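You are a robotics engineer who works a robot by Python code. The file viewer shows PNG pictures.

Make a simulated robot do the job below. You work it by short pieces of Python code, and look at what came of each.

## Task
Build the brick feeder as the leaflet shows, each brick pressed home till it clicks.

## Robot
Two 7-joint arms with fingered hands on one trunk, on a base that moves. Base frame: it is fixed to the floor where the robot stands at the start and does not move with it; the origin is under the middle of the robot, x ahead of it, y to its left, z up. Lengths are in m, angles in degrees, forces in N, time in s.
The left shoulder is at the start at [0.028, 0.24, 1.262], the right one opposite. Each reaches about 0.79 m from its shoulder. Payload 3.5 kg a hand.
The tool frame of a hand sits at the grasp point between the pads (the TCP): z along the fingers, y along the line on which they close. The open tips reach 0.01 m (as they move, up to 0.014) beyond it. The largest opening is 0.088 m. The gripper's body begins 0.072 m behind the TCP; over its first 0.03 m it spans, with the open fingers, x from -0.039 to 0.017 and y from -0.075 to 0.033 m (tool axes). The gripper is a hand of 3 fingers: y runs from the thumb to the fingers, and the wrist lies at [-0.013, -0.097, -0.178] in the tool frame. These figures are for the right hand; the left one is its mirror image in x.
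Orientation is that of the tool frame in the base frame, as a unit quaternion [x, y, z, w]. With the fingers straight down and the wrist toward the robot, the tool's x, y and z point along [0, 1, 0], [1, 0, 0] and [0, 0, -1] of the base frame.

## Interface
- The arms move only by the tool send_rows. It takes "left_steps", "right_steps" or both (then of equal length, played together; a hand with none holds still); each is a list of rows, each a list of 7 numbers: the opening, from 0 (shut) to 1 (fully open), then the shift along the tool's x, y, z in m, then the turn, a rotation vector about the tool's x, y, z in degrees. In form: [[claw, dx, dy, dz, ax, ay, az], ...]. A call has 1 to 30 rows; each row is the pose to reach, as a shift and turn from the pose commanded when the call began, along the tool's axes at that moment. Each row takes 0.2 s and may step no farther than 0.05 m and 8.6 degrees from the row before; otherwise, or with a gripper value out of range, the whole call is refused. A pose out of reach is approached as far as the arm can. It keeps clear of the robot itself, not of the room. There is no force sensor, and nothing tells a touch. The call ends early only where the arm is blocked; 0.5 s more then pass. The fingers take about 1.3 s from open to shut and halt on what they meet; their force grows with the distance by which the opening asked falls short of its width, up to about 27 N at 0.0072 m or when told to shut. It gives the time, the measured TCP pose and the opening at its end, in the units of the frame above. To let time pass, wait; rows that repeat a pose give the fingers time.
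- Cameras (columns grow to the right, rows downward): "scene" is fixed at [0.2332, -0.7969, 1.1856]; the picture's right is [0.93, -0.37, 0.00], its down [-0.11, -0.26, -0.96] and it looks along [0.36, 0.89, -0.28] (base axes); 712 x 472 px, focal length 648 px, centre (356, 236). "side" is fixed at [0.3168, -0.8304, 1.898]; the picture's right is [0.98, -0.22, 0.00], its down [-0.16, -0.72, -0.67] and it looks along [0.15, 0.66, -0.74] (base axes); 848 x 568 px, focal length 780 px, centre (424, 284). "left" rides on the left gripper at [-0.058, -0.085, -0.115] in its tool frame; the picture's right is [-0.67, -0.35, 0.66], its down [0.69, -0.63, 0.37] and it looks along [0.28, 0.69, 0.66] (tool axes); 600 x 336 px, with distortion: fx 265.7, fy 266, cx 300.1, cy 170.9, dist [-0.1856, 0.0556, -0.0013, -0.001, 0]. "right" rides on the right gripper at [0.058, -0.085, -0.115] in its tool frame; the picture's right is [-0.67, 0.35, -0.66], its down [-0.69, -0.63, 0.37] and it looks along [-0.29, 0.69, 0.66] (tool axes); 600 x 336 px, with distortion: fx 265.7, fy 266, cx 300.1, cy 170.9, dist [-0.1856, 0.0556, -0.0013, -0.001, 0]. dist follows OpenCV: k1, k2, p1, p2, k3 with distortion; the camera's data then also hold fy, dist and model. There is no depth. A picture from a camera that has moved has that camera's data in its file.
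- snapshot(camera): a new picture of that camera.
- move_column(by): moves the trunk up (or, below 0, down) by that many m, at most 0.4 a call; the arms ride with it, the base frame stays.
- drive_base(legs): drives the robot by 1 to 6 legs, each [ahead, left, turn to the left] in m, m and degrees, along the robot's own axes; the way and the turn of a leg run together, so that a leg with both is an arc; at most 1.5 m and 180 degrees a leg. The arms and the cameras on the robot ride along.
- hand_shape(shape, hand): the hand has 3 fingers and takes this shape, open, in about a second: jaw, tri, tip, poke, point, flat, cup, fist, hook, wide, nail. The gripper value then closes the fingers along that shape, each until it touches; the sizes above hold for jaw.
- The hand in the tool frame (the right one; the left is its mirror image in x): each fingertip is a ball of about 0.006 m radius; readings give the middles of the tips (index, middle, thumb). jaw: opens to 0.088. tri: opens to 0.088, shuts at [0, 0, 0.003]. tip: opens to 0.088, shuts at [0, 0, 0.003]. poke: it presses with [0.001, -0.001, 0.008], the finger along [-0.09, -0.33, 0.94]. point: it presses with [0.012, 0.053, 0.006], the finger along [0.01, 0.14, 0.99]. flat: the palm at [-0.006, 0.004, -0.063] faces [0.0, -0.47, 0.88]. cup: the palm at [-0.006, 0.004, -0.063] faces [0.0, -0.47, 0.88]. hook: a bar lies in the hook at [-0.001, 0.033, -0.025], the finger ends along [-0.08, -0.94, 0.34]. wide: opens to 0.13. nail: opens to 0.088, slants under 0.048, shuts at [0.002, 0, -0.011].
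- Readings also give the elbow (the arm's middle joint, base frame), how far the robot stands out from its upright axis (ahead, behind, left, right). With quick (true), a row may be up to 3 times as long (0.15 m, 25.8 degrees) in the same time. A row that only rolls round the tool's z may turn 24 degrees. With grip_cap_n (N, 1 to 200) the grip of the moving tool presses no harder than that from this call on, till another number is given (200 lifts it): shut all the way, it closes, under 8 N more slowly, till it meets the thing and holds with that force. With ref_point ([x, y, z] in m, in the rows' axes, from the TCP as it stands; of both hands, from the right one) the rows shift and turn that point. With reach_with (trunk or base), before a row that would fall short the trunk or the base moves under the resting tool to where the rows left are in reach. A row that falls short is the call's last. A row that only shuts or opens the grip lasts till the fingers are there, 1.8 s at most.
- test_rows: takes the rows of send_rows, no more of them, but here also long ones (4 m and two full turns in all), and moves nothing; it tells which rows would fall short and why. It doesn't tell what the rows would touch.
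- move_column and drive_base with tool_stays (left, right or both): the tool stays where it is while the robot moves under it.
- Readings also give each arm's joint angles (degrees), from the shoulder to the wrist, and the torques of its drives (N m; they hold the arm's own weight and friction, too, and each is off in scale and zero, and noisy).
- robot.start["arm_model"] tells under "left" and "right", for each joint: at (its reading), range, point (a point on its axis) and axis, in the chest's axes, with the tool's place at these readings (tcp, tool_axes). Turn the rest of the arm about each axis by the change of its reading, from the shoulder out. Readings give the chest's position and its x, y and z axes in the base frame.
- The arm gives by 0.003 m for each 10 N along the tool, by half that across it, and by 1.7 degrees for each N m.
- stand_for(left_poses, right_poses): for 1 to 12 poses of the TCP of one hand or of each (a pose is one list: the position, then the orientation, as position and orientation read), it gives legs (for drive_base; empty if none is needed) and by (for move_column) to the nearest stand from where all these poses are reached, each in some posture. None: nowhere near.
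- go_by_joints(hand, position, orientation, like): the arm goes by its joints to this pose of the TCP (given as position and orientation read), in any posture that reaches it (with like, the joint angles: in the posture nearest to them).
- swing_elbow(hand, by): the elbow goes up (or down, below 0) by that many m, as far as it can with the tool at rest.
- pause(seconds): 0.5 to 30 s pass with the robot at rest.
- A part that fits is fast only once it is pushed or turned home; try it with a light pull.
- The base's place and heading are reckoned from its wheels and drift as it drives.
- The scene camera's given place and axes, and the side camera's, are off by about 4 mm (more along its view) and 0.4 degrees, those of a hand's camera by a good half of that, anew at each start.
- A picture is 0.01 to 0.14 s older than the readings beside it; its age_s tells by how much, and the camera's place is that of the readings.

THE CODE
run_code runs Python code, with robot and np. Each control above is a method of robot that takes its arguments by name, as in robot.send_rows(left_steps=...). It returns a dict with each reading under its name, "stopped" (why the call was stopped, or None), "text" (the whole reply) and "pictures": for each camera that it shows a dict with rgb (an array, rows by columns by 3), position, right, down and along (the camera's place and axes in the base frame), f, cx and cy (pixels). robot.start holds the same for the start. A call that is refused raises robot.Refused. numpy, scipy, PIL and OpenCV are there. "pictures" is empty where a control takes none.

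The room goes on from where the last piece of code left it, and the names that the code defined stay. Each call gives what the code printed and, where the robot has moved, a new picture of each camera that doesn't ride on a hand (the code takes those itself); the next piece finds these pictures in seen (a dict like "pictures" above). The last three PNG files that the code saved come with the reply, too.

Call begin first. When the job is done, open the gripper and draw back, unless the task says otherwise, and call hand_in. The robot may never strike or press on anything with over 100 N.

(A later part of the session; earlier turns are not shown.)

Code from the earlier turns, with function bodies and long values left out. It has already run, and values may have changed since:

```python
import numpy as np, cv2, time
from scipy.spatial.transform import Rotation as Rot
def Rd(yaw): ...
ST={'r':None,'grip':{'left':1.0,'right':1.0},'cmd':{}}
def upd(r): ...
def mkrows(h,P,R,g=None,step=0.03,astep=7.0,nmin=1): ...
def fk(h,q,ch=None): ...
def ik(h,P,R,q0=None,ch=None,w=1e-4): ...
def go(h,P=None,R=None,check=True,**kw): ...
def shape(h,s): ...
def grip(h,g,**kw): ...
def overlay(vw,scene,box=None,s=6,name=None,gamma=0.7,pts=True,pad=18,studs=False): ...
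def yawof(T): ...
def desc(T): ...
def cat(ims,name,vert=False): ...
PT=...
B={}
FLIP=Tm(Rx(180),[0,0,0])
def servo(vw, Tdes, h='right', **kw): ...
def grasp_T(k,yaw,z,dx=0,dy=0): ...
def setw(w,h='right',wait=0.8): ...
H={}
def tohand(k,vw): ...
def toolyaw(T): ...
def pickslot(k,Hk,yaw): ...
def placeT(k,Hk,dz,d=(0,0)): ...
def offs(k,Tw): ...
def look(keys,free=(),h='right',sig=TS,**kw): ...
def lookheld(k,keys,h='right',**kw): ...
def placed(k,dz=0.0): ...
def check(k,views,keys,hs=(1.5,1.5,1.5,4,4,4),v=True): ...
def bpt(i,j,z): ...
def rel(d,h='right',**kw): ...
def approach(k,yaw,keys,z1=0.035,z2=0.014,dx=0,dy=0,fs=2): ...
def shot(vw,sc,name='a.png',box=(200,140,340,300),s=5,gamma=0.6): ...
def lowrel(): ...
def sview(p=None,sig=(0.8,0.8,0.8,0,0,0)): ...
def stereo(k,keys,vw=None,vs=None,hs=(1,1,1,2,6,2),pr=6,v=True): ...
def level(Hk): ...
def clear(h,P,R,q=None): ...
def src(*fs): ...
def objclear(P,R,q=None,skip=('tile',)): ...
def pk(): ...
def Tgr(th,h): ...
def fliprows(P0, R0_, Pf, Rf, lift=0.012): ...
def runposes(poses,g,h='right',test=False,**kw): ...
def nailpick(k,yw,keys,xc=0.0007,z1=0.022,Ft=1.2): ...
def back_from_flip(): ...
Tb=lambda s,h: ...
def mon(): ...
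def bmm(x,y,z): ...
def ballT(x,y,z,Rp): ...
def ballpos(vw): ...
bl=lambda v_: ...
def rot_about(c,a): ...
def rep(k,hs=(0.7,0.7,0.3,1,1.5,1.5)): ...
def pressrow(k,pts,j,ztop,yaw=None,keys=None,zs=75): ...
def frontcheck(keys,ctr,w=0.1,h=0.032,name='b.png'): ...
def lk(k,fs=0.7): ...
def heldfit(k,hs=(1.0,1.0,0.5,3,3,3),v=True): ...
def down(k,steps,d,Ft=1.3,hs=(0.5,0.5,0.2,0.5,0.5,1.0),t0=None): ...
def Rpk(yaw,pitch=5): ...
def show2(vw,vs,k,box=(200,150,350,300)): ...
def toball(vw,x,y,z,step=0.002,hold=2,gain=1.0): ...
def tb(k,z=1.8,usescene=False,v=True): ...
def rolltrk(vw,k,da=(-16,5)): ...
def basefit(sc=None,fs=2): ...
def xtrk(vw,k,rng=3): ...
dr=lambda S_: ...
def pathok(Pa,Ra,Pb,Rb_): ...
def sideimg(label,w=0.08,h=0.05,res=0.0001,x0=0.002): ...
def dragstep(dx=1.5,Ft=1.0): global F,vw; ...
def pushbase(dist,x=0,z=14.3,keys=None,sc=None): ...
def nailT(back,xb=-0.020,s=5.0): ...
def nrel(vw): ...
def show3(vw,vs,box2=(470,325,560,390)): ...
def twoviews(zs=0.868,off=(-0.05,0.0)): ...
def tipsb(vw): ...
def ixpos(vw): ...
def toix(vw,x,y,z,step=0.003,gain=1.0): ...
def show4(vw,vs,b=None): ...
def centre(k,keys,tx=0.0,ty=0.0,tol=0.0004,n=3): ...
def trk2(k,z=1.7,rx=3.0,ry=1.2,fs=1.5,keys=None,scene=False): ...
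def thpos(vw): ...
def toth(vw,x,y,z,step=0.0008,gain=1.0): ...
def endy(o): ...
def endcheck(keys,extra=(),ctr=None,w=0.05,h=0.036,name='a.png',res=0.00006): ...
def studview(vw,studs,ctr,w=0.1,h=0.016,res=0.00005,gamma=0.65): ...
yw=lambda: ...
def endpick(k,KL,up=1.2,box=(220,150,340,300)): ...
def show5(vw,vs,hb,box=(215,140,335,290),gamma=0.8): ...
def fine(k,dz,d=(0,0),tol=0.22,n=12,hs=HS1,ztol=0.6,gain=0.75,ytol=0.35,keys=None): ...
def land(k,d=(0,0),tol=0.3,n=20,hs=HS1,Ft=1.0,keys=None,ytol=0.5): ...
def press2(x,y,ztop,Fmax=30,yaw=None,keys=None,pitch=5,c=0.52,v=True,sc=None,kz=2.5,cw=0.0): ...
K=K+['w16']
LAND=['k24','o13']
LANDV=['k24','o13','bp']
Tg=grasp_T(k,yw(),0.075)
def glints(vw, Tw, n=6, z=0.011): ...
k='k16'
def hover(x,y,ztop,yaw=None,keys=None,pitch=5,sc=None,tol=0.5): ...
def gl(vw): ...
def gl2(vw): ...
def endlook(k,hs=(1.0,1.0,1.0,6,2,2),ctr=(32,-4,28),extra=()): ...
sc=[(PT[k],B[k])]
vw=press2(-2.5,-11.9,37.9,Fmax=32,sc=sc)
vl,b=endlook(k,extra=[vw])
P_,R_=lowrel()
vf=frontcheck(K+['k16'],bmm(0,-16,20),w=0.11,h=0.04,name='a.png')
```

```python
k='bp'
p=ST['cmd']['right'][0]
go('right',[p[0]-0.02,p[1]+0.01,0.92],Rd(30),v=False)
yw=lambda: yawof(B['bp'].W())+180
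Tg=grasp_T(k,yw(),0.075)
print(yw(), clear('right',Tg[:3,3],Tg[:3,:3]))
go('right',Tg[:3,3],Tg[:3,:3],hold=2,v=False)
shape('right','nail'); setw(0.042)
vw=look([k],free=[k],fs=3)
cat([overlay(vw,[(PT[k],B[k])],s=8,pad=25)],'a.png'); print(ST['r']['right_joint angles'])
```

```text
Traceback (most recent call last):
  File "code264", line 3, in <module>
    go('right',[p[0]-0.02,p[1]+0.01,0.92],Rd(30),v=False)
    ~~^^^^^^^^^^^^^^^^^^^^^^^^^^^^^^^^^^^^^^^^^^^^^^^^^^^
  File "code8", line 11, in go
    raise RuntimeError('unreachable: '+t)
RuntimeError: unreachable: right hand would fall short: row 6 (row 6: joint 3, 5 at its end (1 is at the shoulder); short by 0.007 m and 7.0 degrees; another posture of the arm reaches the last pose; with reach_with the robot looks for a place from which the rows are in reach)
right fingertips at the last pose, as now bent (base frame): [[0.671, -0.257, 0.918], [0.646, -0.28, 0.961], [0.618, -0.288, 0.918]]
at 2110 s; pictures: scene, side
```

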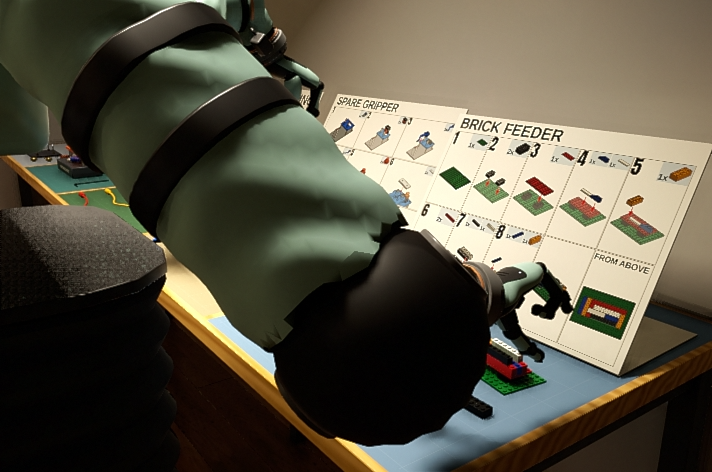

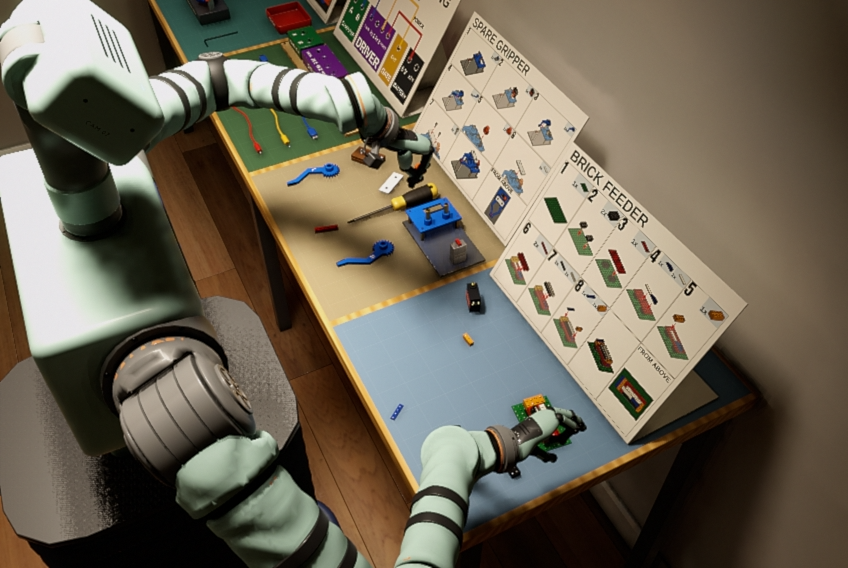

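```python
print(ST['r']['right_joint angles'], ST['cmd']['right'][0])
print({n:(j['range']) for n,j in enumerate(robot.start['arm_model']['right']['joints'])} if 'joints' in robot.start['arm_model']['right'] else robot.start['arm_model']['right'])
def tst(P,R): 
    rows=mkrows('right',np.array(P),R,step=0.04,astep=8); return robot.test_rows(right_steps=rows)['text'].split('\n')[0][:200]
for yaw in (98,75,60,45,10):
    print(yaw,tst(bpt(6.5,2,90),Rd(yaw)))
```

```text
[20.9, 50.0, -53.1, 104.7, 124.9, 63.9, -112.5] [ 0.6656 -0.279   0.8927]
{'at': [14.91, 32.17, 3.65, 140.25, 87.53, -144.06, 83.48], 'range': [[-66.0, 170.0], [-23.0, 147.0], [-147.0, 147.0], [2.0, 144.0], [-164.0, 164.0], [-164.0, 164.0], [-172.0, 172.0]], 'point': [[0.0382, -0.1718, 0.0013], [0.0433, -0.239, 0.002], [0.0659, -0.2863, -0.0716], [0.1462, -0.396, -0.2352], [0.2107, -0.3671, -0.1703], [0.2927, -0.2861, -0.0138], [0.3275, -0.2861, -0.0564]], 'axis': [[-0.0005, -0.9551, 0.2964], [-0.966, -0.0762, -0.2471], [0.2497, -0.5236, -0.8146], [-0.1286, -0.8517, 0.508], [0.4216, 0.4167, 0.8053], [0.9826, -0.0983, 0.1575], [0.633, -0.0008, -0.7741]], 'slides': [False, False, False, False, False, False, False], 'tcp': [0.3965, -0.2736, -0.1876], 'tool_axes': [[0.0001, 1.0, -0.0009], [0.9992, -0.0001, 0.0396], [0.0396, -0.0009, -0.9992]]}
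98 every row is in reach
75 every row is in reach
60 every row is in reach
45 every row is in reach
10 every row is in reach
at 2110 s; pictures: scene, side
```

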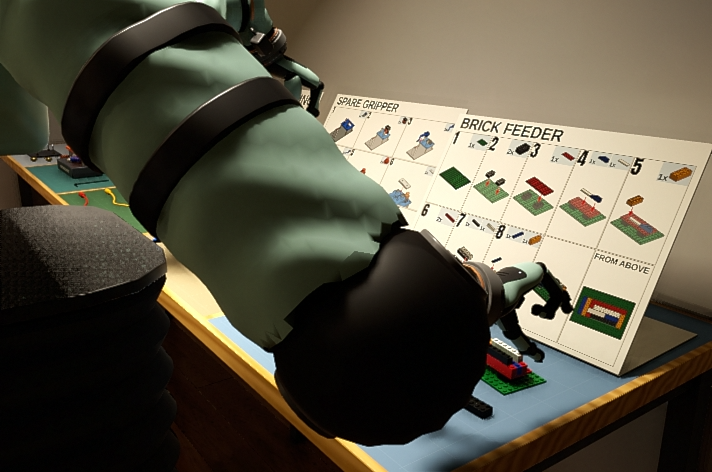

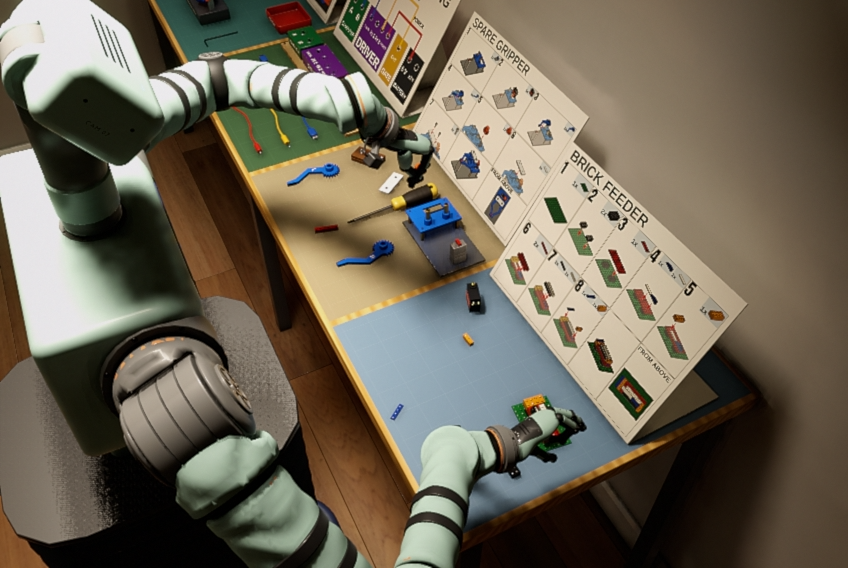

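```python
k='bp'
go('right',bpt(6.5,2,90),Rd(75),v=False); print(ST['r']['right_joint angles'])
yw=lambda: yawof(B['bp'].W())+180
Tg=grasp_T(k,yw(),0.075)
print(yw(), clear('right',Tg[:3,3],Tg[:3,:3]))
go('right',Tg[:3,3]+[0,0,0.01],Tg[:3,:3],hold=2,v=False)
shape('right','nail'); setw(0.042)
vw=look([k],free=[k],fs=3)
cat([overlay(vw,[(PT[k],B[k])],s=8,pad=25)],'a.png'); print(ST['r']['right_joint angles'])
```

```text
[86.4, 50.8, -121.0, 83.4, 164.9, -14.3, -67.1]
51.76380450505226 [0.0603 0.2726 0.1662]
grip right 0.0421 [[0.0009, 0.027, -0.0109], [-0.008, -0.0032, -0.0396], [-0.0011, -0.0287, -0.0107]] None
0.0421 [[0.0009, 0.027, -0.0109], [-0.008, -0.0032, -0.0396], [-0.0011, -0.0287, -0.0107]]
ri885/bp n=71 mad=0.11 mean=+0.03
tool xyz mm [ 433.34 -130.08  884.39] rpy [179.92   0.21 141.57] corr [ 0.04 -0.08  0.09  0.    0.   -0.  ]
bp world xyz mm [ 434.84 -124.84  799.32] rpy [   0.      0.   -128.29] | in tool xyz mm [ 2.4   4.93 85.07] rpy [ -0.21   0.07 -90.14]
[109.7, 15.9, -143.7, 126.4, 163.5, 62.6, -46.5]
at 2119 s; pictures: scene, side, a.png
```

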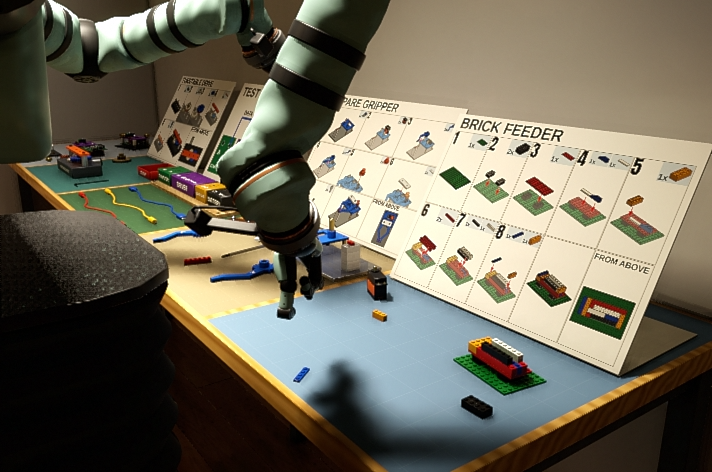

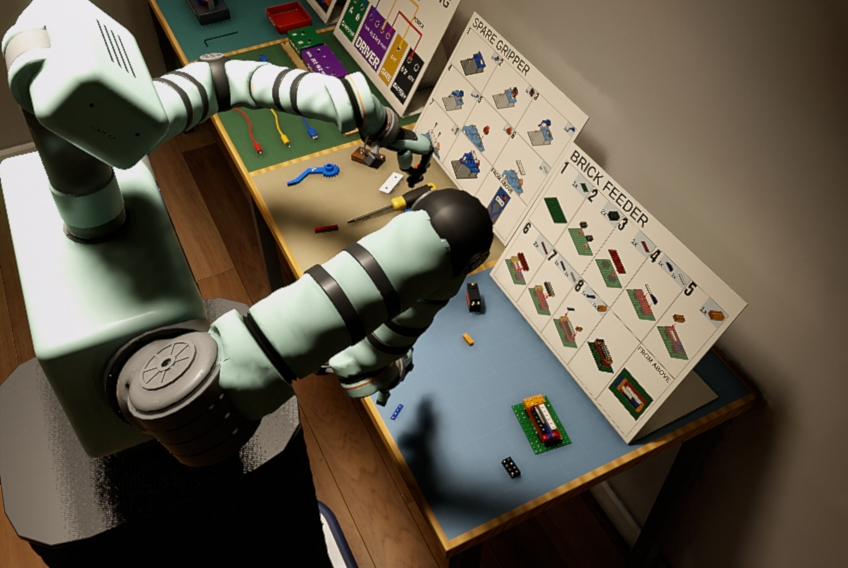

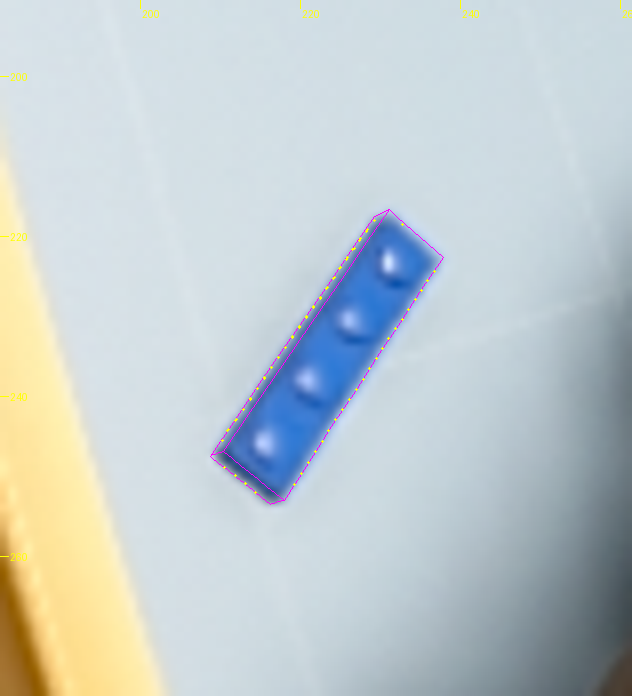

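```python
print(ST['r']['right_elbow'])
r=upd(robot.swing_elbow(hand='right',by=-0.12)); print(r['text'])
```

```text
[0.481, -0.2562, 1.3336]
clock: 2119.2
left_position: [0.5174, 0.1508, 1.0513]
left_orientation: [0.608, 0.794, 0.0, -0.003]
left_grip_width: 0.0
left_shape: jaw
left_fingertips: [[-0.0045, -0.0081, -0.0006], [0.0097, -0.0045, -0.0012], [0.002, 0.0107, -0.0055]]
left_joint angles: [50.4, 56.8, -41.3, 119.8, 77.7, -105.6, 94.3]
left_joint torques: [7.99, 6.14, 6.49, 1.73, -0.21, 0.05, 0.07]
left_elbow: [0.2192, 0.3283, 1.1698]
right_position: [0.4333, -0.13, 0.8843]
right_orientation: [0.329, 0.944, 0.0, 0.002]
right_grip_width: 0.0421
right_shape: nail
right_fingertips: [[0.0009, 0.027, -0.0109], [-0.008, -0.0032, -0.0396], [-0.0011, -0.0287, -0.0107]]
right_joint angles: [109.7, 15.9, -143.7, 126.4, 163.5, 62.6, -46.5]
right_joint torques: [10.76, 4.53, 1.53, 0.33, -0.1, 0.22, 0.0]
right_elbow: [0.481, -0.2562, 1.3336]
right hand out of reach, approached as far as the arm can: row 1
trunk travel left (down, up): [-0.326, 0.128]
robot x, y, heading: [0.1078, -0.1667, 15.2]
stands out: [0.517, 0.261, 0.522, 0.303]
chest position: [0.0936, -0.1698, 1.2505]
chest axes: [[0.9629, 0.2656, -0.0476], [-0.266, 0.964, -0.0009], [0.0456, 0.0136, 0.9989]]
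at 2119 s; pictures: scene, side
```

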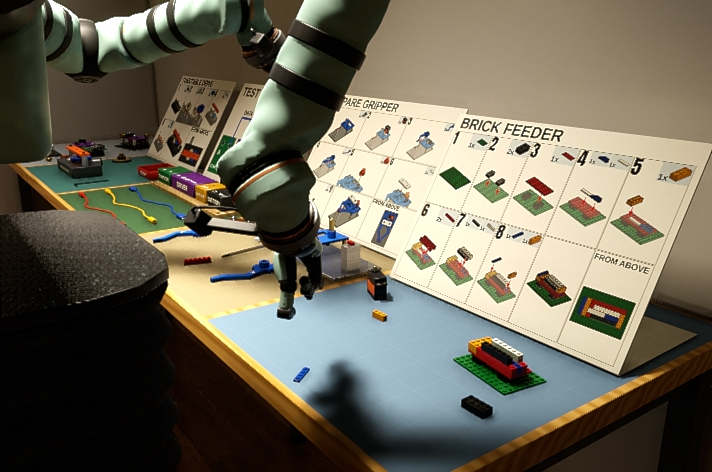

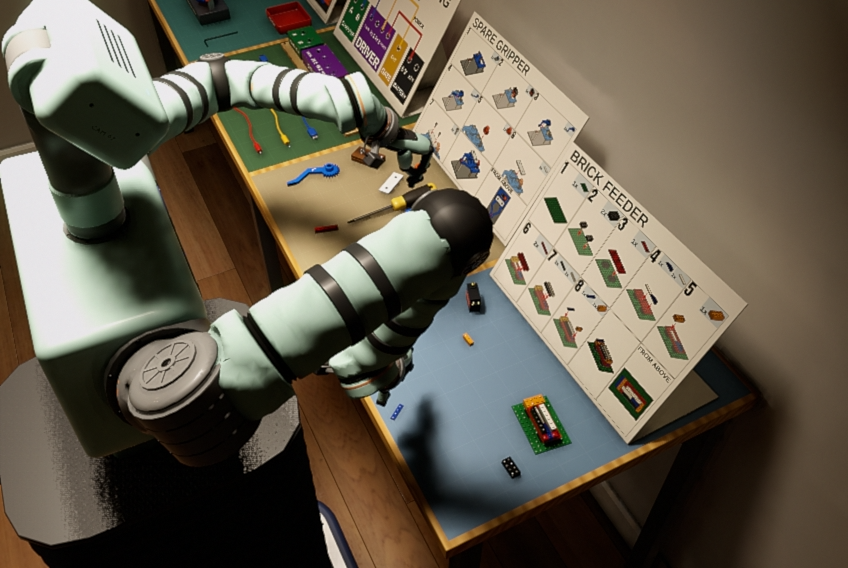

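```python
import inspect as _insp
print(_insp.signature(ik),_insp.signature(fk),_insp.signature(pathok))
q=np.array(ST['r']['right_joint angles']); o=fk('right',q); print(o[0],o[1],o[2])
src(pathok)
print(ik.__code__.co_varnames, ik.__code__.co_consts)
```

```text
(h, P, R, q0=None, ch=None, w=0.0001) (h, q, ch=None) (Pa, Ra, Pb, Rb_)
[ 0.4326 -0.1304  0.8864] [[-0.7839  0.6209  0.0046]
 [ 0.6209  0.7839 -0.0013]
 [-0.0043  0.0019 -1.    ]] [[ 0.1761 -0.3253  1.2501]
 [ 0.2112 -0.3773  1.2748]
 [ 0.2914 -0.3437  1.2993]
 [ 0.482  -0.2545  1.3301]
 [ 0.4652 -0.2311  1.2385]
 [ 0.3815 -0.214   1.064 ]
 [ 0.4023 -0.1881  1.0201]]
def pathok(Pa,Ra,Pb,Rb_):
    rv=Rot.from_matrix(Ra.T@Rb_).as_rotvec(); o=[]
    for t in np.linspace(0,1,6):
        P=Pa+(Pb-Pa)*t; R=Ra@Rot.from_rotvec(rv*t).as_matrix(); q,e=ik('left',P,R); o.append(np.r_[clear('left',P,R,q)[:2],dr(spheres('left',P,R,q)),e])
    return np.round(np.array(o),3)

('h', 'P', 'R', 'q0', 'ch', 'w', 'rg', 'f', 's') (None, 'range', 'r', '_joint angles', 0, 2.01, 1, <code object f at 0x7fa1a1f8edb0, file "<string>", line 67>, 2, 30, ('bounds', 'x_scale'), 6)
at 2119 s; pictures: none, as the robot has not moved
```

```python
qn=np.array([49.7,42.3,-60.4,62.6,123.2,-64.5,-57.3])
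qc=np.array(ST['r']['right_joint angles'])
for P,yaw in (((0.50,-0.22,0.96),60),((0.55,-0.25,0.96),75),((0.46,-0.16,0.96),52)):
    P=np.array(P); R=Rd(yaw)
    qa,ea=ik('right',P,R,qc); qb,eb=ik('right',P,R,qn)
    print(P,yaw,np.round(qa),ea,np.round(qb),eb, tst(P,R))
    for t in np.linspace(0,1,7):
        q=qa+(qb-qa)*t; p_,R_,pts=fk('right',q); print('   ',np.round(p_,3),np.round(clear('right',p_,R_,q),3))
```

```text
[ 0.5  -0.22  0.96] 60 [ 113.   56. -145.  131.  162.   32.  -66.] 0.0009048811374573242 [ 21.  52. -32. 131.  72. -83.  39.] 2.3800107514140664e-07 every row is in reach
Traceback (most recent call last):
  File "code270", line 8, in <module>
    q=qa+(qb-qa)*t; p_,R_,pts=fk('right',q); print('   ',np.round(p_,3),np.round(clear('right',p_,R_,q),3))
                    ^^^^^^^^^
ValueError: too many values to unpack (expected 3)
at 2119 s; pictures: scene, side
```

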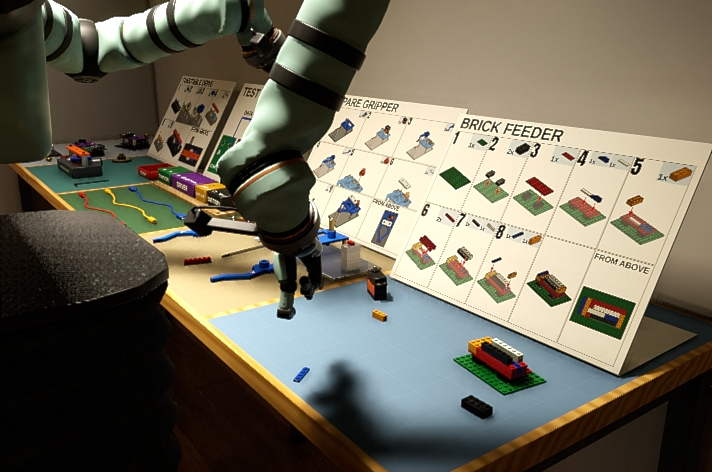

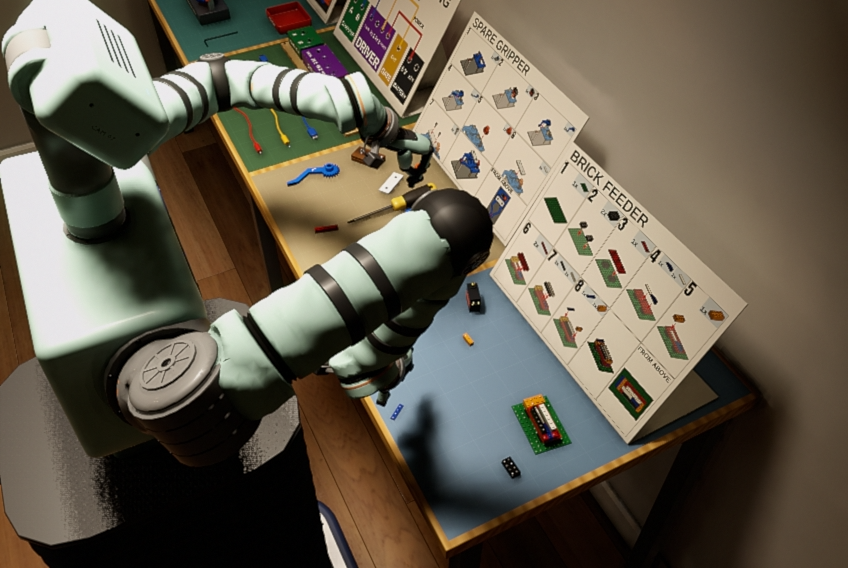

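```python
for P,yaw in (((0.50,-0.22,0.96),60),((0.55,-0.25,0.96),75),((0.46,-0.16,0.96),52)):
    P=np.array(P); R=Rd(yaw)
    qa,ea=ik('right',P,R,qc); qb,eb=ik('right',P,R,qn)
    print(P,yaw,np.round(qa),ea,np.round(qb),eb)
    for t in np.linspace(0,1,7):
        q=qa+(qb-qa)*t; p_,R_,pts=fk('right',q)[:3]; print('   ',np.round(p_,3),np.round(clear('right',p_,R_,q),3))
```

```text
[ 0.5  -0.22  0.96] 60 [ 113.   56. -145.  131.  162.   32.  -66.] 0.0009048811374573242 [ 21.  52. -32. 131.  72. -83.  39.] 2.3800107514140664e-07
    [ 0.5  -0.22  0.96] [0.146 0.282 0.164]
    [ 0.39  -0.14   0.968] [0.154 0.357 0.247]
    [ 0.316 -0.113  0.995] [0.193 0.396 0.29 ]
    [ 0.295 -0.11   1.008] [0.212 0.399 0.3  ]
    [ 0.327 -0.114  0.999] [0.193 0.397 0.296]
    [ 0.403 -0.14   0.978] [0.164 0.358 0.245]
    [ 0.5  -0.22  0.96] [0.146 0.282 0.165]
[ 0.55 -0.25  0.96] 75 [ 107.   66. -139.  117.  149.    1.  -58.] 1.898396349437519e-07 [ 38.  70. -49. 118.  92. -56.   5.] 2.2107481193778063e-07
    [ 0.55 -0.25  0.96] [0.146 0.251 0.135]
    [ 0.508 -0.209  0.956] [0.142 0.275 0.154]
    [ 0.482 -0.187  0.958] [0.144 0.293 0.172]
    [ 0.475 -0.179  0.96 ] [0.146 0.299 0.179]
    [ 0.486 -0.186  0.961] [0.147 0.293 0.172]
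    [ 0.513 -0.209  0.96 ] [0.146 0.275 0.154]
    [ 0.55 -0.25  0.96] [0.146 0.251 0.135]
[ 0.46 -0.16  0.96] 52 [ 119.   33. -145.  135.  162.   53.  -49.] 0.005888855897571919 [  19.   30.  -34.  135.   61. -108.   56.] 2.50597182457864e-07
    [ 0.459 -0.161  0.959] [0.145 0.301 0.188]
    [ 0.271 -0.093  0.97 ] [0.187 0.429 0.319]
    [ 0.163 -0.093  1.027] [0.265 0.403 0.345]
    [ 0.142 -0.097  1.051] [0.287 0.387 0.319]
    [ 0.195 -0.071  1.036] [0.239 0.395 0.298]
    [ 0.317 -0.064  1.003] [0.197 0.423 0.303]
    [ 0.46 -0.16  0.96] [0.146 0.3   0.188]
at 2119 s; pictures: none, as the robot has not moved
```

```python
P=np.array([0.55,-0.25,0.96]); R=Rd(75)
go('right',P,R,hold=1,v=False); print(ST['r']['right_joint angles'])
r=upd(robot.go_by_joints(hand='right',position=list(map(float,P)),orientation=list(map(float,Rot.from_matrix(R).as_quat())),like=[38,70,-49,118,92,-56,5]))
print(r['text']); ST['cmd']['right']=(P.copy(),R.copy())
```

```text
[108.7, 66.5, -140.2, 118.8, 140.0, 1.5, -48.6]
clock: 2124.4
left_position: [0.5174, 0.1506, 1.0516]
left_orientation: [0.608, 0.794, 0.001, -0.004]
left_grip_width: 0.0
left_shape: jaw
left_fingertips: [[-0.0045, -0.0081, -0.0006], [0.0097, -0.0045, -0.0012], [0.0009, 0.011, -0.0038]]
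left_joint angles: [50.3, 56.7, -41.1, 119.8, 77.7, -105.7, 94.2]
left_joint torques: [8.08, 6.56, 6.53, 1.94, -0.21, 0.03, 0.07]
left_elbow: [0.2169, 0.3291, 1.1687]
right_position: [0.5504, -0.2514, 0.9602]
right_orientation: [0.13, 0.992, -0.001, 0.0]
right_grip_width: 0.0421
right_shape: nail
right_fingertips: [[0.0009, 0.027, -0.0109], [-0.008, -0.0032, -0.0396], [-0.0011, -0.0287, -0.0107]]
right_joint angles: [38.6, 70.0, -49.2, 118.2, 91.6, -55.5, 5.6]
right_joint torques: [8.98, 7.45, 5.19, 1.48, 0.06, 0.35, 0.01]
right_elbow: [0.4019, -0.6018, 1.1787]
trunk travel left (down, up): [-0.326, 0.128]
robot x, y, heading: [0.1078, -0.1667, 15.2]
stands out: [0.517, 0.261, 0.52, 0.568]
chest position: [0.0931, -0.1718, 1.2521]
chest axes: [[0.9629, 0.2656, -0.0476], [-0.2659, 0.964, 0.0002], [0.0459, 0.0124, 0.9989]]
at 2124 s; pictures: scene, side
```

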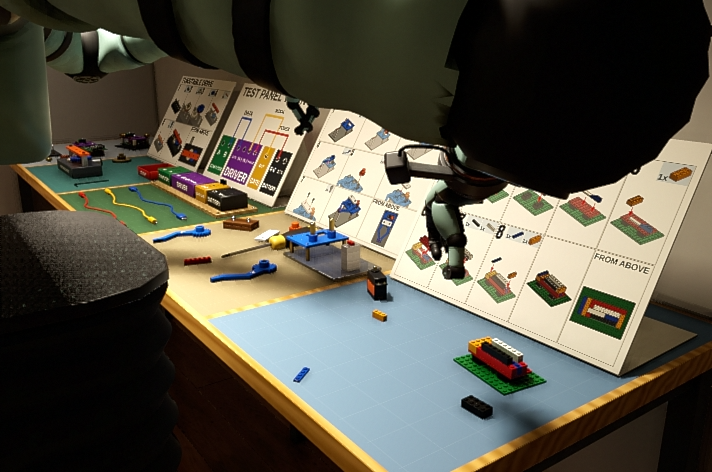

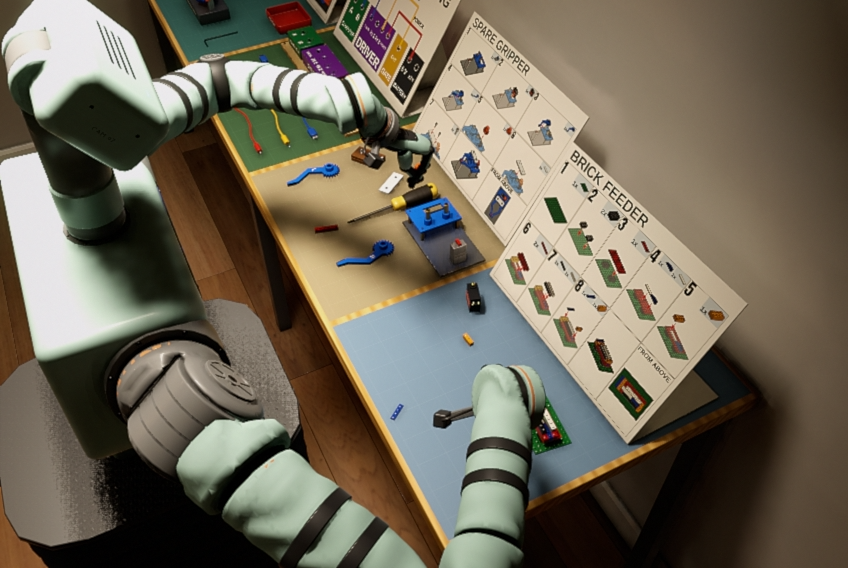

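```python
k='bp'
Tg=grasp_T(k,yw(),0.075)
go('right',Tg[:3,3],Tg[:3,:3],hold=1,v=False); print(ST['r']['right_joint angles'])
vw=nailpick(k,yw,[k],xc=0.0003,Ft=2.0)
cat([shot(vw,[(PT[k],B[k])],None,(220,150,340,300),s=6,gamma=0.8)],'a.png')
```

```text
[26.7, 36.2, -59.8, 124.8, 39.7, -85.1, 65.9]
ri886/bp n=56 mad=0.05 mean=+0.04
tool xyz mm [ 433.73 -124.33  820.37] rpy [-179.86    0.29  141.83] corr [-0.17  0.07  0.07  0.    0.    0.  ]
bp world xyz mm [ 436.23 -125.4   799.32] rpy [   0.      0.   -128.34] | in tool xyz mm [-2.52  0.75 21.06] rpy [ -0.29  -0.14 -89.83]
ri887/bp n=69 mad=0.09 mean=+0.07
tool xyz mm [ 437.1  -125.78  803.56] rpy [179.79  -0.44 141.36] corr [0.1  0.22 0.46 0.   0.   0.  ]
bp world xyz mm [ 436.04 -125.86  799.32] rpy [   0.      0.   -128.53] | in tool xyz mm [ 0.74 -0.75  4.25] rpy [  0.44   0.21 -90.11]
touch [(797.8, 0.3), (796.4, 0.3), (796.0, 0.1), (796.0, 0.3), (795.0, 1.2), (796.3, 3.6)]
in tool xyz mm [ 0.48 -0.43 -2.84] rpy [ -0.1    0.04 -90.05] [[-0.0002, 0.0267, -0.0114], [-0.0011, -0.0287, -0.0107]]
at 2134 s; pictures: scene, side, a.png
```

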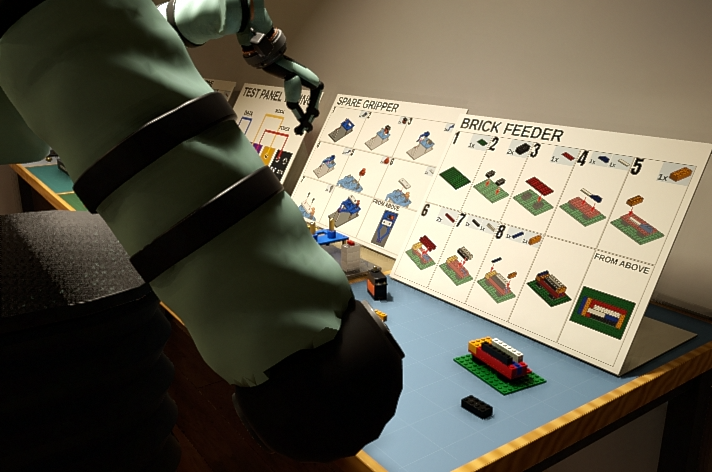

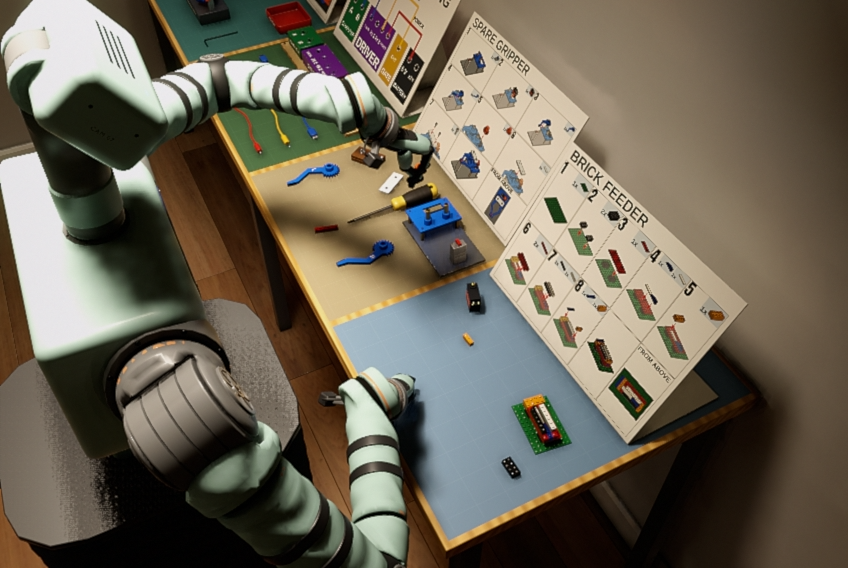

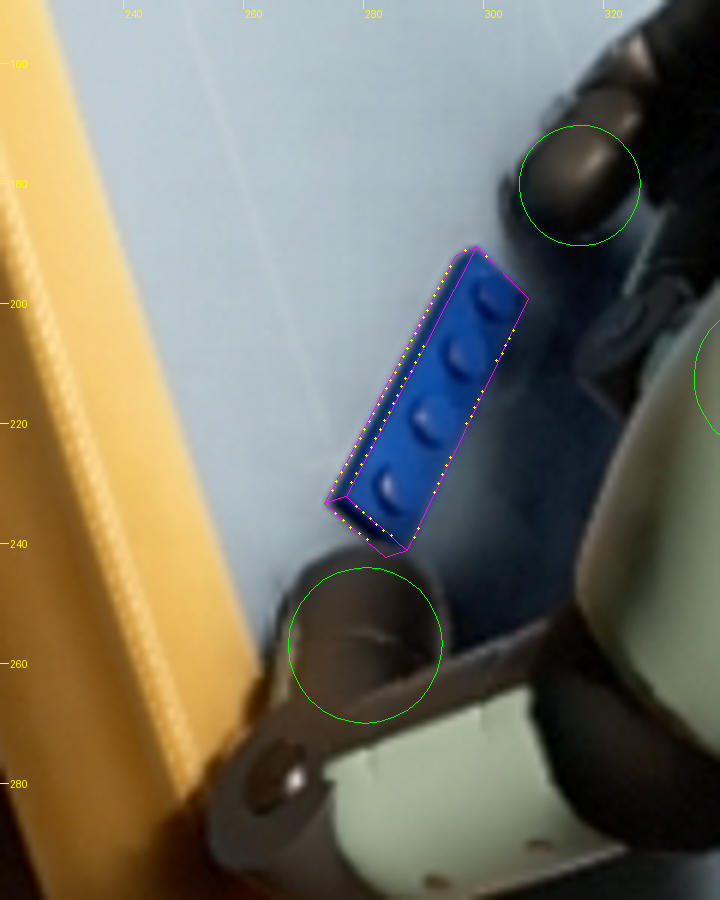

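```python
rel([0,0,0.7],hold=1)
grip('right',0.0,grip_cap_n=3); r=upd(robot.pause(seconds=0.8)); print(r['right_grip_width'],r['right_fingertips'][::2],r['clock'])
v1=look([k],free=[k],fs=0.8,v=False); tohand(k,v1); print(desc(H[k]@FLIP))
rel([0,0,4],step=0.002,hold=1)
ims=[shot(v1,[(PT[k],B[k])],None,(250,165,340,270),s=5,gamma=0.8)]
for n in range(6):
    v2,hb=heldfit(k,hs=(0.7,0.7,0.7,2,6,1)); print(ST['r']['clock'],ST['r']['right_fingertips'][::2])
    if n in (0,2,5): ims.append(shot(v2,[(PT[k],hb)],None,(250,165,340,270),s=5,gamma=0.8))
    upd(robot.pause(seconds=1.0))
cat(ims,'a.png')
```

```text
grip right 0.0273 [[0.0008, 0.0176, -0.0112], [-0.0081, -0.0034, -0.0426], [0.0008, -0.0221, -0.011]] None
0.027 [[0.0008, 0.0176, -0.0112], [0.001, -0.022, -0.0107]] 2136.9
xyz mm [ 0.95 -0.77 -2.97] rpy [ -0.07  -0.21 -90.76]
held xyz mm [ 0.91 -0.94 -2.72] rpy [  7.92   0.05 -90.69] 0.027
2137.6 [[0.0008, 0.0176, -0.0112], [0.001, -0.022, -0.0107]]
held xyz mm [ 0.9  -0.95 -2.73] rpy [  8.17   0.08 -90.71] 0.027
2138.6 [[0.0008, 0.0176, -0.0112], [0.001, -0.022, -0.0107]]
held xyz mm [ 0.91 -0.93 -2.73] rpy [  8.16   0.09 -90.72] 0.027
2139.6 [[0.0008, 0.0176, -0.0112], [0.001, -0.022, -0.0107]]
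held xyz mm [ 0.9  -0.94 -2.72] rpy [  8.16   0.1  -90.71] 0.027
2140.6 [[0.0008, 0.0176, -0.0112], [0.001, -0.022, -0.0107]]
held xyz mm [ 0.91 -0.94 -2.72] rpy [  7.92   0.08 -90.71] 0.027
2141.6 [[0.0008, 0.0176, -0.0112], [0.001, -0.022, -0.0107]]
held xyz mm [ 0.91 -0.95 -2.72] rpy [  8.03   0.07 -90.7 ] 0.027
2142.6 [[0.0008, 0.0176, -0.0112], [0.001, -0.022, -0.0107]]
at 2144 s; pictures: scene, side, a.png
```

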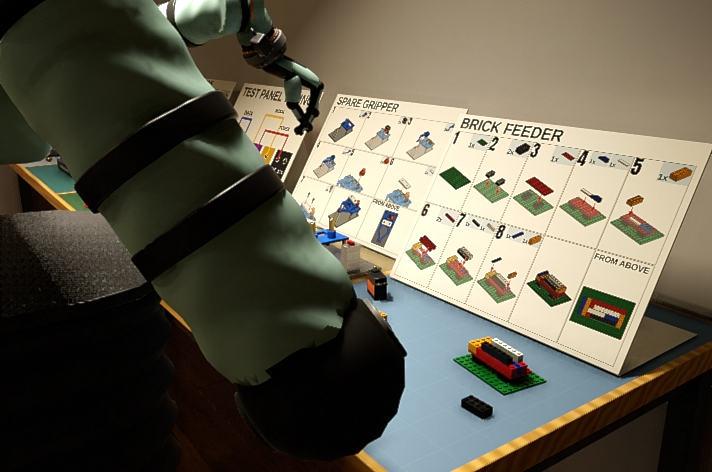

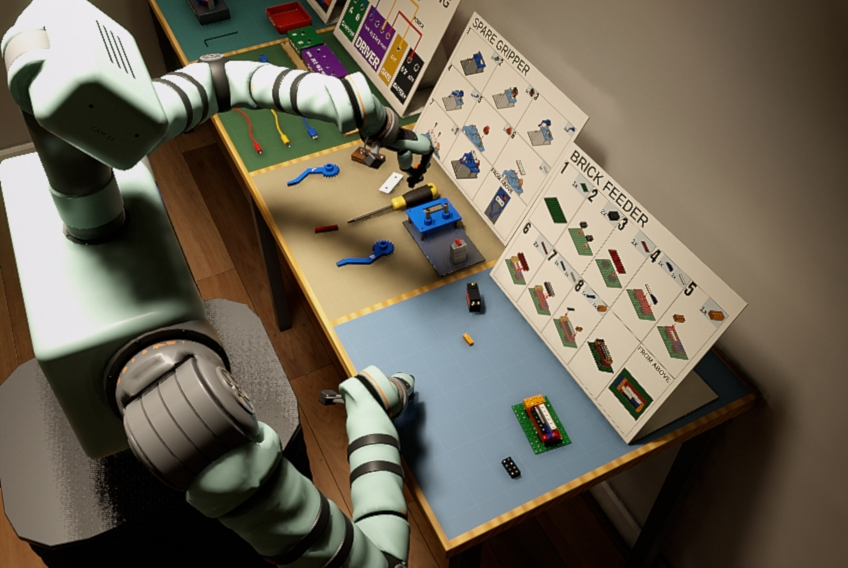

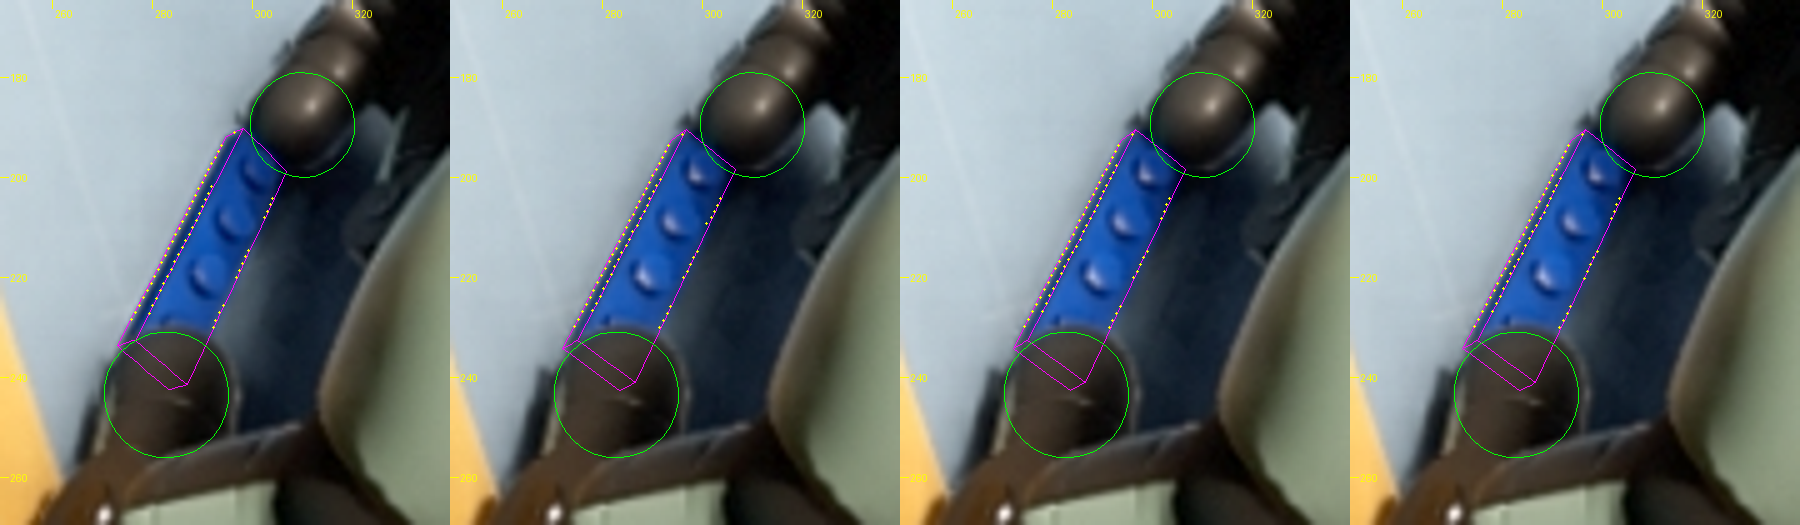

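```python
H[k]=hb.T().copy()
LANDV=['k24','o13']
print(pickslot(k,H[k],10))
Tp=placeT(k,level(H[k]),3.0); print(toolyaw(Tp),np.round(Tp[:3,3],4))
z0=ST['cmd']['right'][0][2]
Ps=np.r_[bmm(-75,0,0)[:2],z0+0.003]
rel([0,0,3],hold=0)
go('right',Ps,Rd(toolyaw(Tp)),step=0.02,hold=2,v=False)
v2,hb=heldfit(k,hs=(0.7,0.7,0.7,2,6,1)); print(ST['r']['clock'],ST['r']['right_fingertips'][::2],ST['r']['right_joint angles'],ST['r']['right_position'])
vw=look(K+LAND,free=['base'],fs=1,v=False,scene=[(PT[k],hb)]); print(desc(B['base'].W()),vw.tool.x)
cat([shot(v2,[(PT[k],hb)],None,(250,165,340,270),s=5,gamma=0.8),shot(vw,[(PT[j],B[j]) for j in K],None,(200,60,500,300),s=3,gamma=0.8)],'a.png')
```

```text
180
7.764531296298994 [ 0.6577 -0.1561  0.8252]
held xyz mm [ 1.01 -0.93 -2.67] rpy [  8.4    0.61 -90.98] 0.0268
2147.5 [[0.0008, 0.0176, -0.0112], [0.001, -0.022, -0.0107]] [37.3, 16.4, -44.8, 73.0, 26.1, -77.6, 82.0] [0.6511, -0.1156, 0.802]
xyz mm [ 661.89 -190.95  799.32] rpy [  0.     0.   -81.54] [-1.2001 -0.9101  0.4792  0.028   0.1274  0.1064]
at 2148 s; pictures: scene, side, a.png
```

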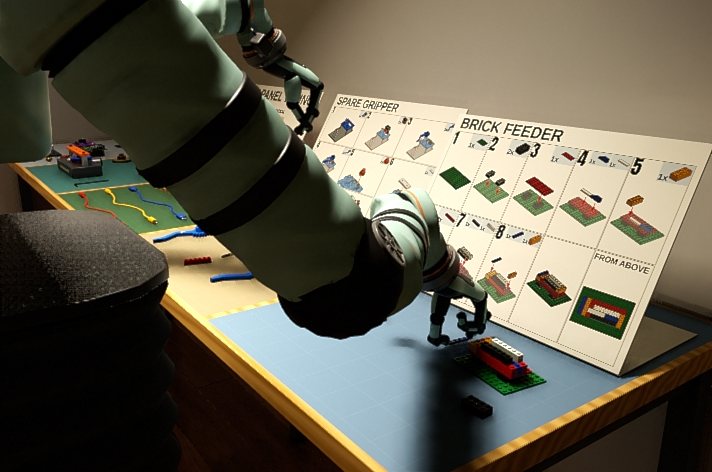

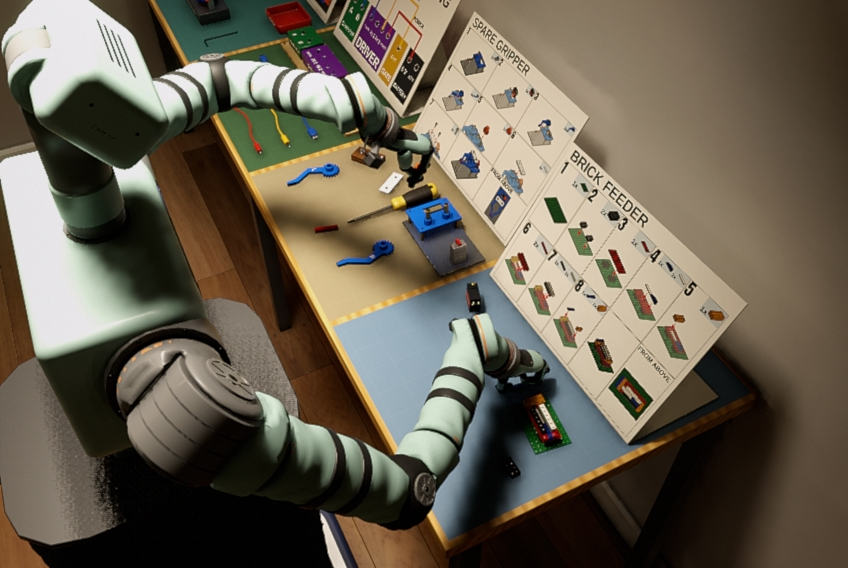

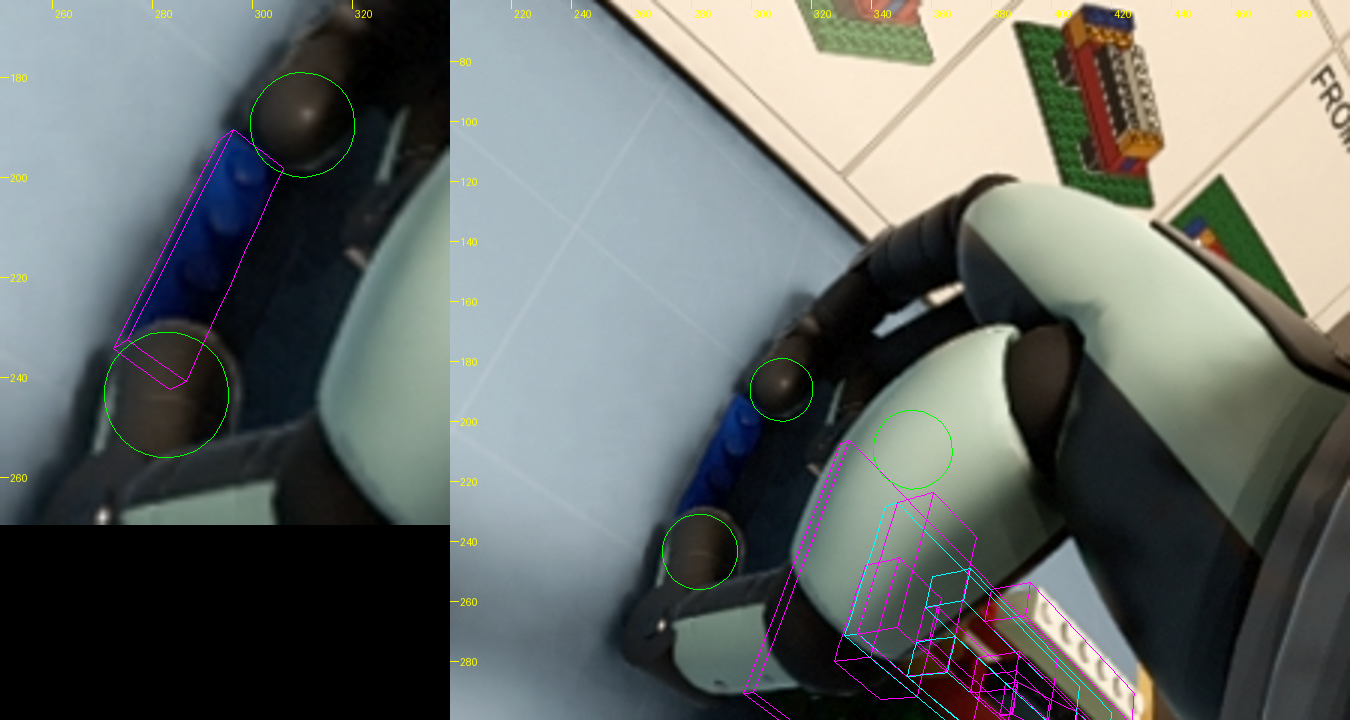

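```python
H[k]=hb.T().copy()
Tp=placeT(k,H[k],8.0); print(np.round(Tp,3))
p=ST['cmd']['right'][0]
go('right',[p[0],p[1],Tp[2,3]+0.003],Tp[:3,:3],step=0.012,hold=0,v=False)
go('right',Tp[:3,3],Tp[:3,:3],step=0.012,hold=2,v=False)
vw,hb=lookheld(k,K,hs=(0.5,0.5,0.3,1,3,1)); print(np.round(offs(k,hb.W()),2),ST['r']['right_grip_width'])
vs=sview()
cat([shot(vw,[(PT[j],B[j]) for j in K]+[(PT[k],hb)],None,(220,150,340,300),s=6,gamma=0.6),shot(vw,[],None,(220,150,340,300),s=6,gamma=0.6)],'a.png')
```

```text
[[-0.129  0.992 -0.011  0.658]
 [ 0.981  0.129  0.146 -0.156]
 [ 0.146  0.008 -0.989  0.83 ]
 [ 0.     0.     0.     1.   ]]
ri900/base n=173 mad=0.10 mean=-0.02; ri900/rp n=4 mad=0.12 mean=-0.08; ri900/o24 n=44 mad=0.13 mean=+0.09; ri900/r2 n=3 mad=0.39 mean=-0.39; ri900/k16 n=1 mad=1.01 mean=+1.01; ri900/bp n=74 mad=0.32 mean=+0.15
tool xyz mm [ 658.12 -153.46  829.79] rpy [179.54  -8.19  97.33] corr [-1.08  1.74 -0.71  0.01 -0.01 -0.02] 
held xyz mm [ 1.28 -1.07 -2.52] rpy [ 16.92   0.88 -90.92] d [ 0.27 -0.14  0.14  0.13 -8.52 -0.05] sd [0.19 0.47 0.28 0.93 2.24 0.58]
[-2.57  0.72  7.55 -0.3  -8.74 -0.14] 0.0268
at 2150 s; pictures: scene, side, a.png
```

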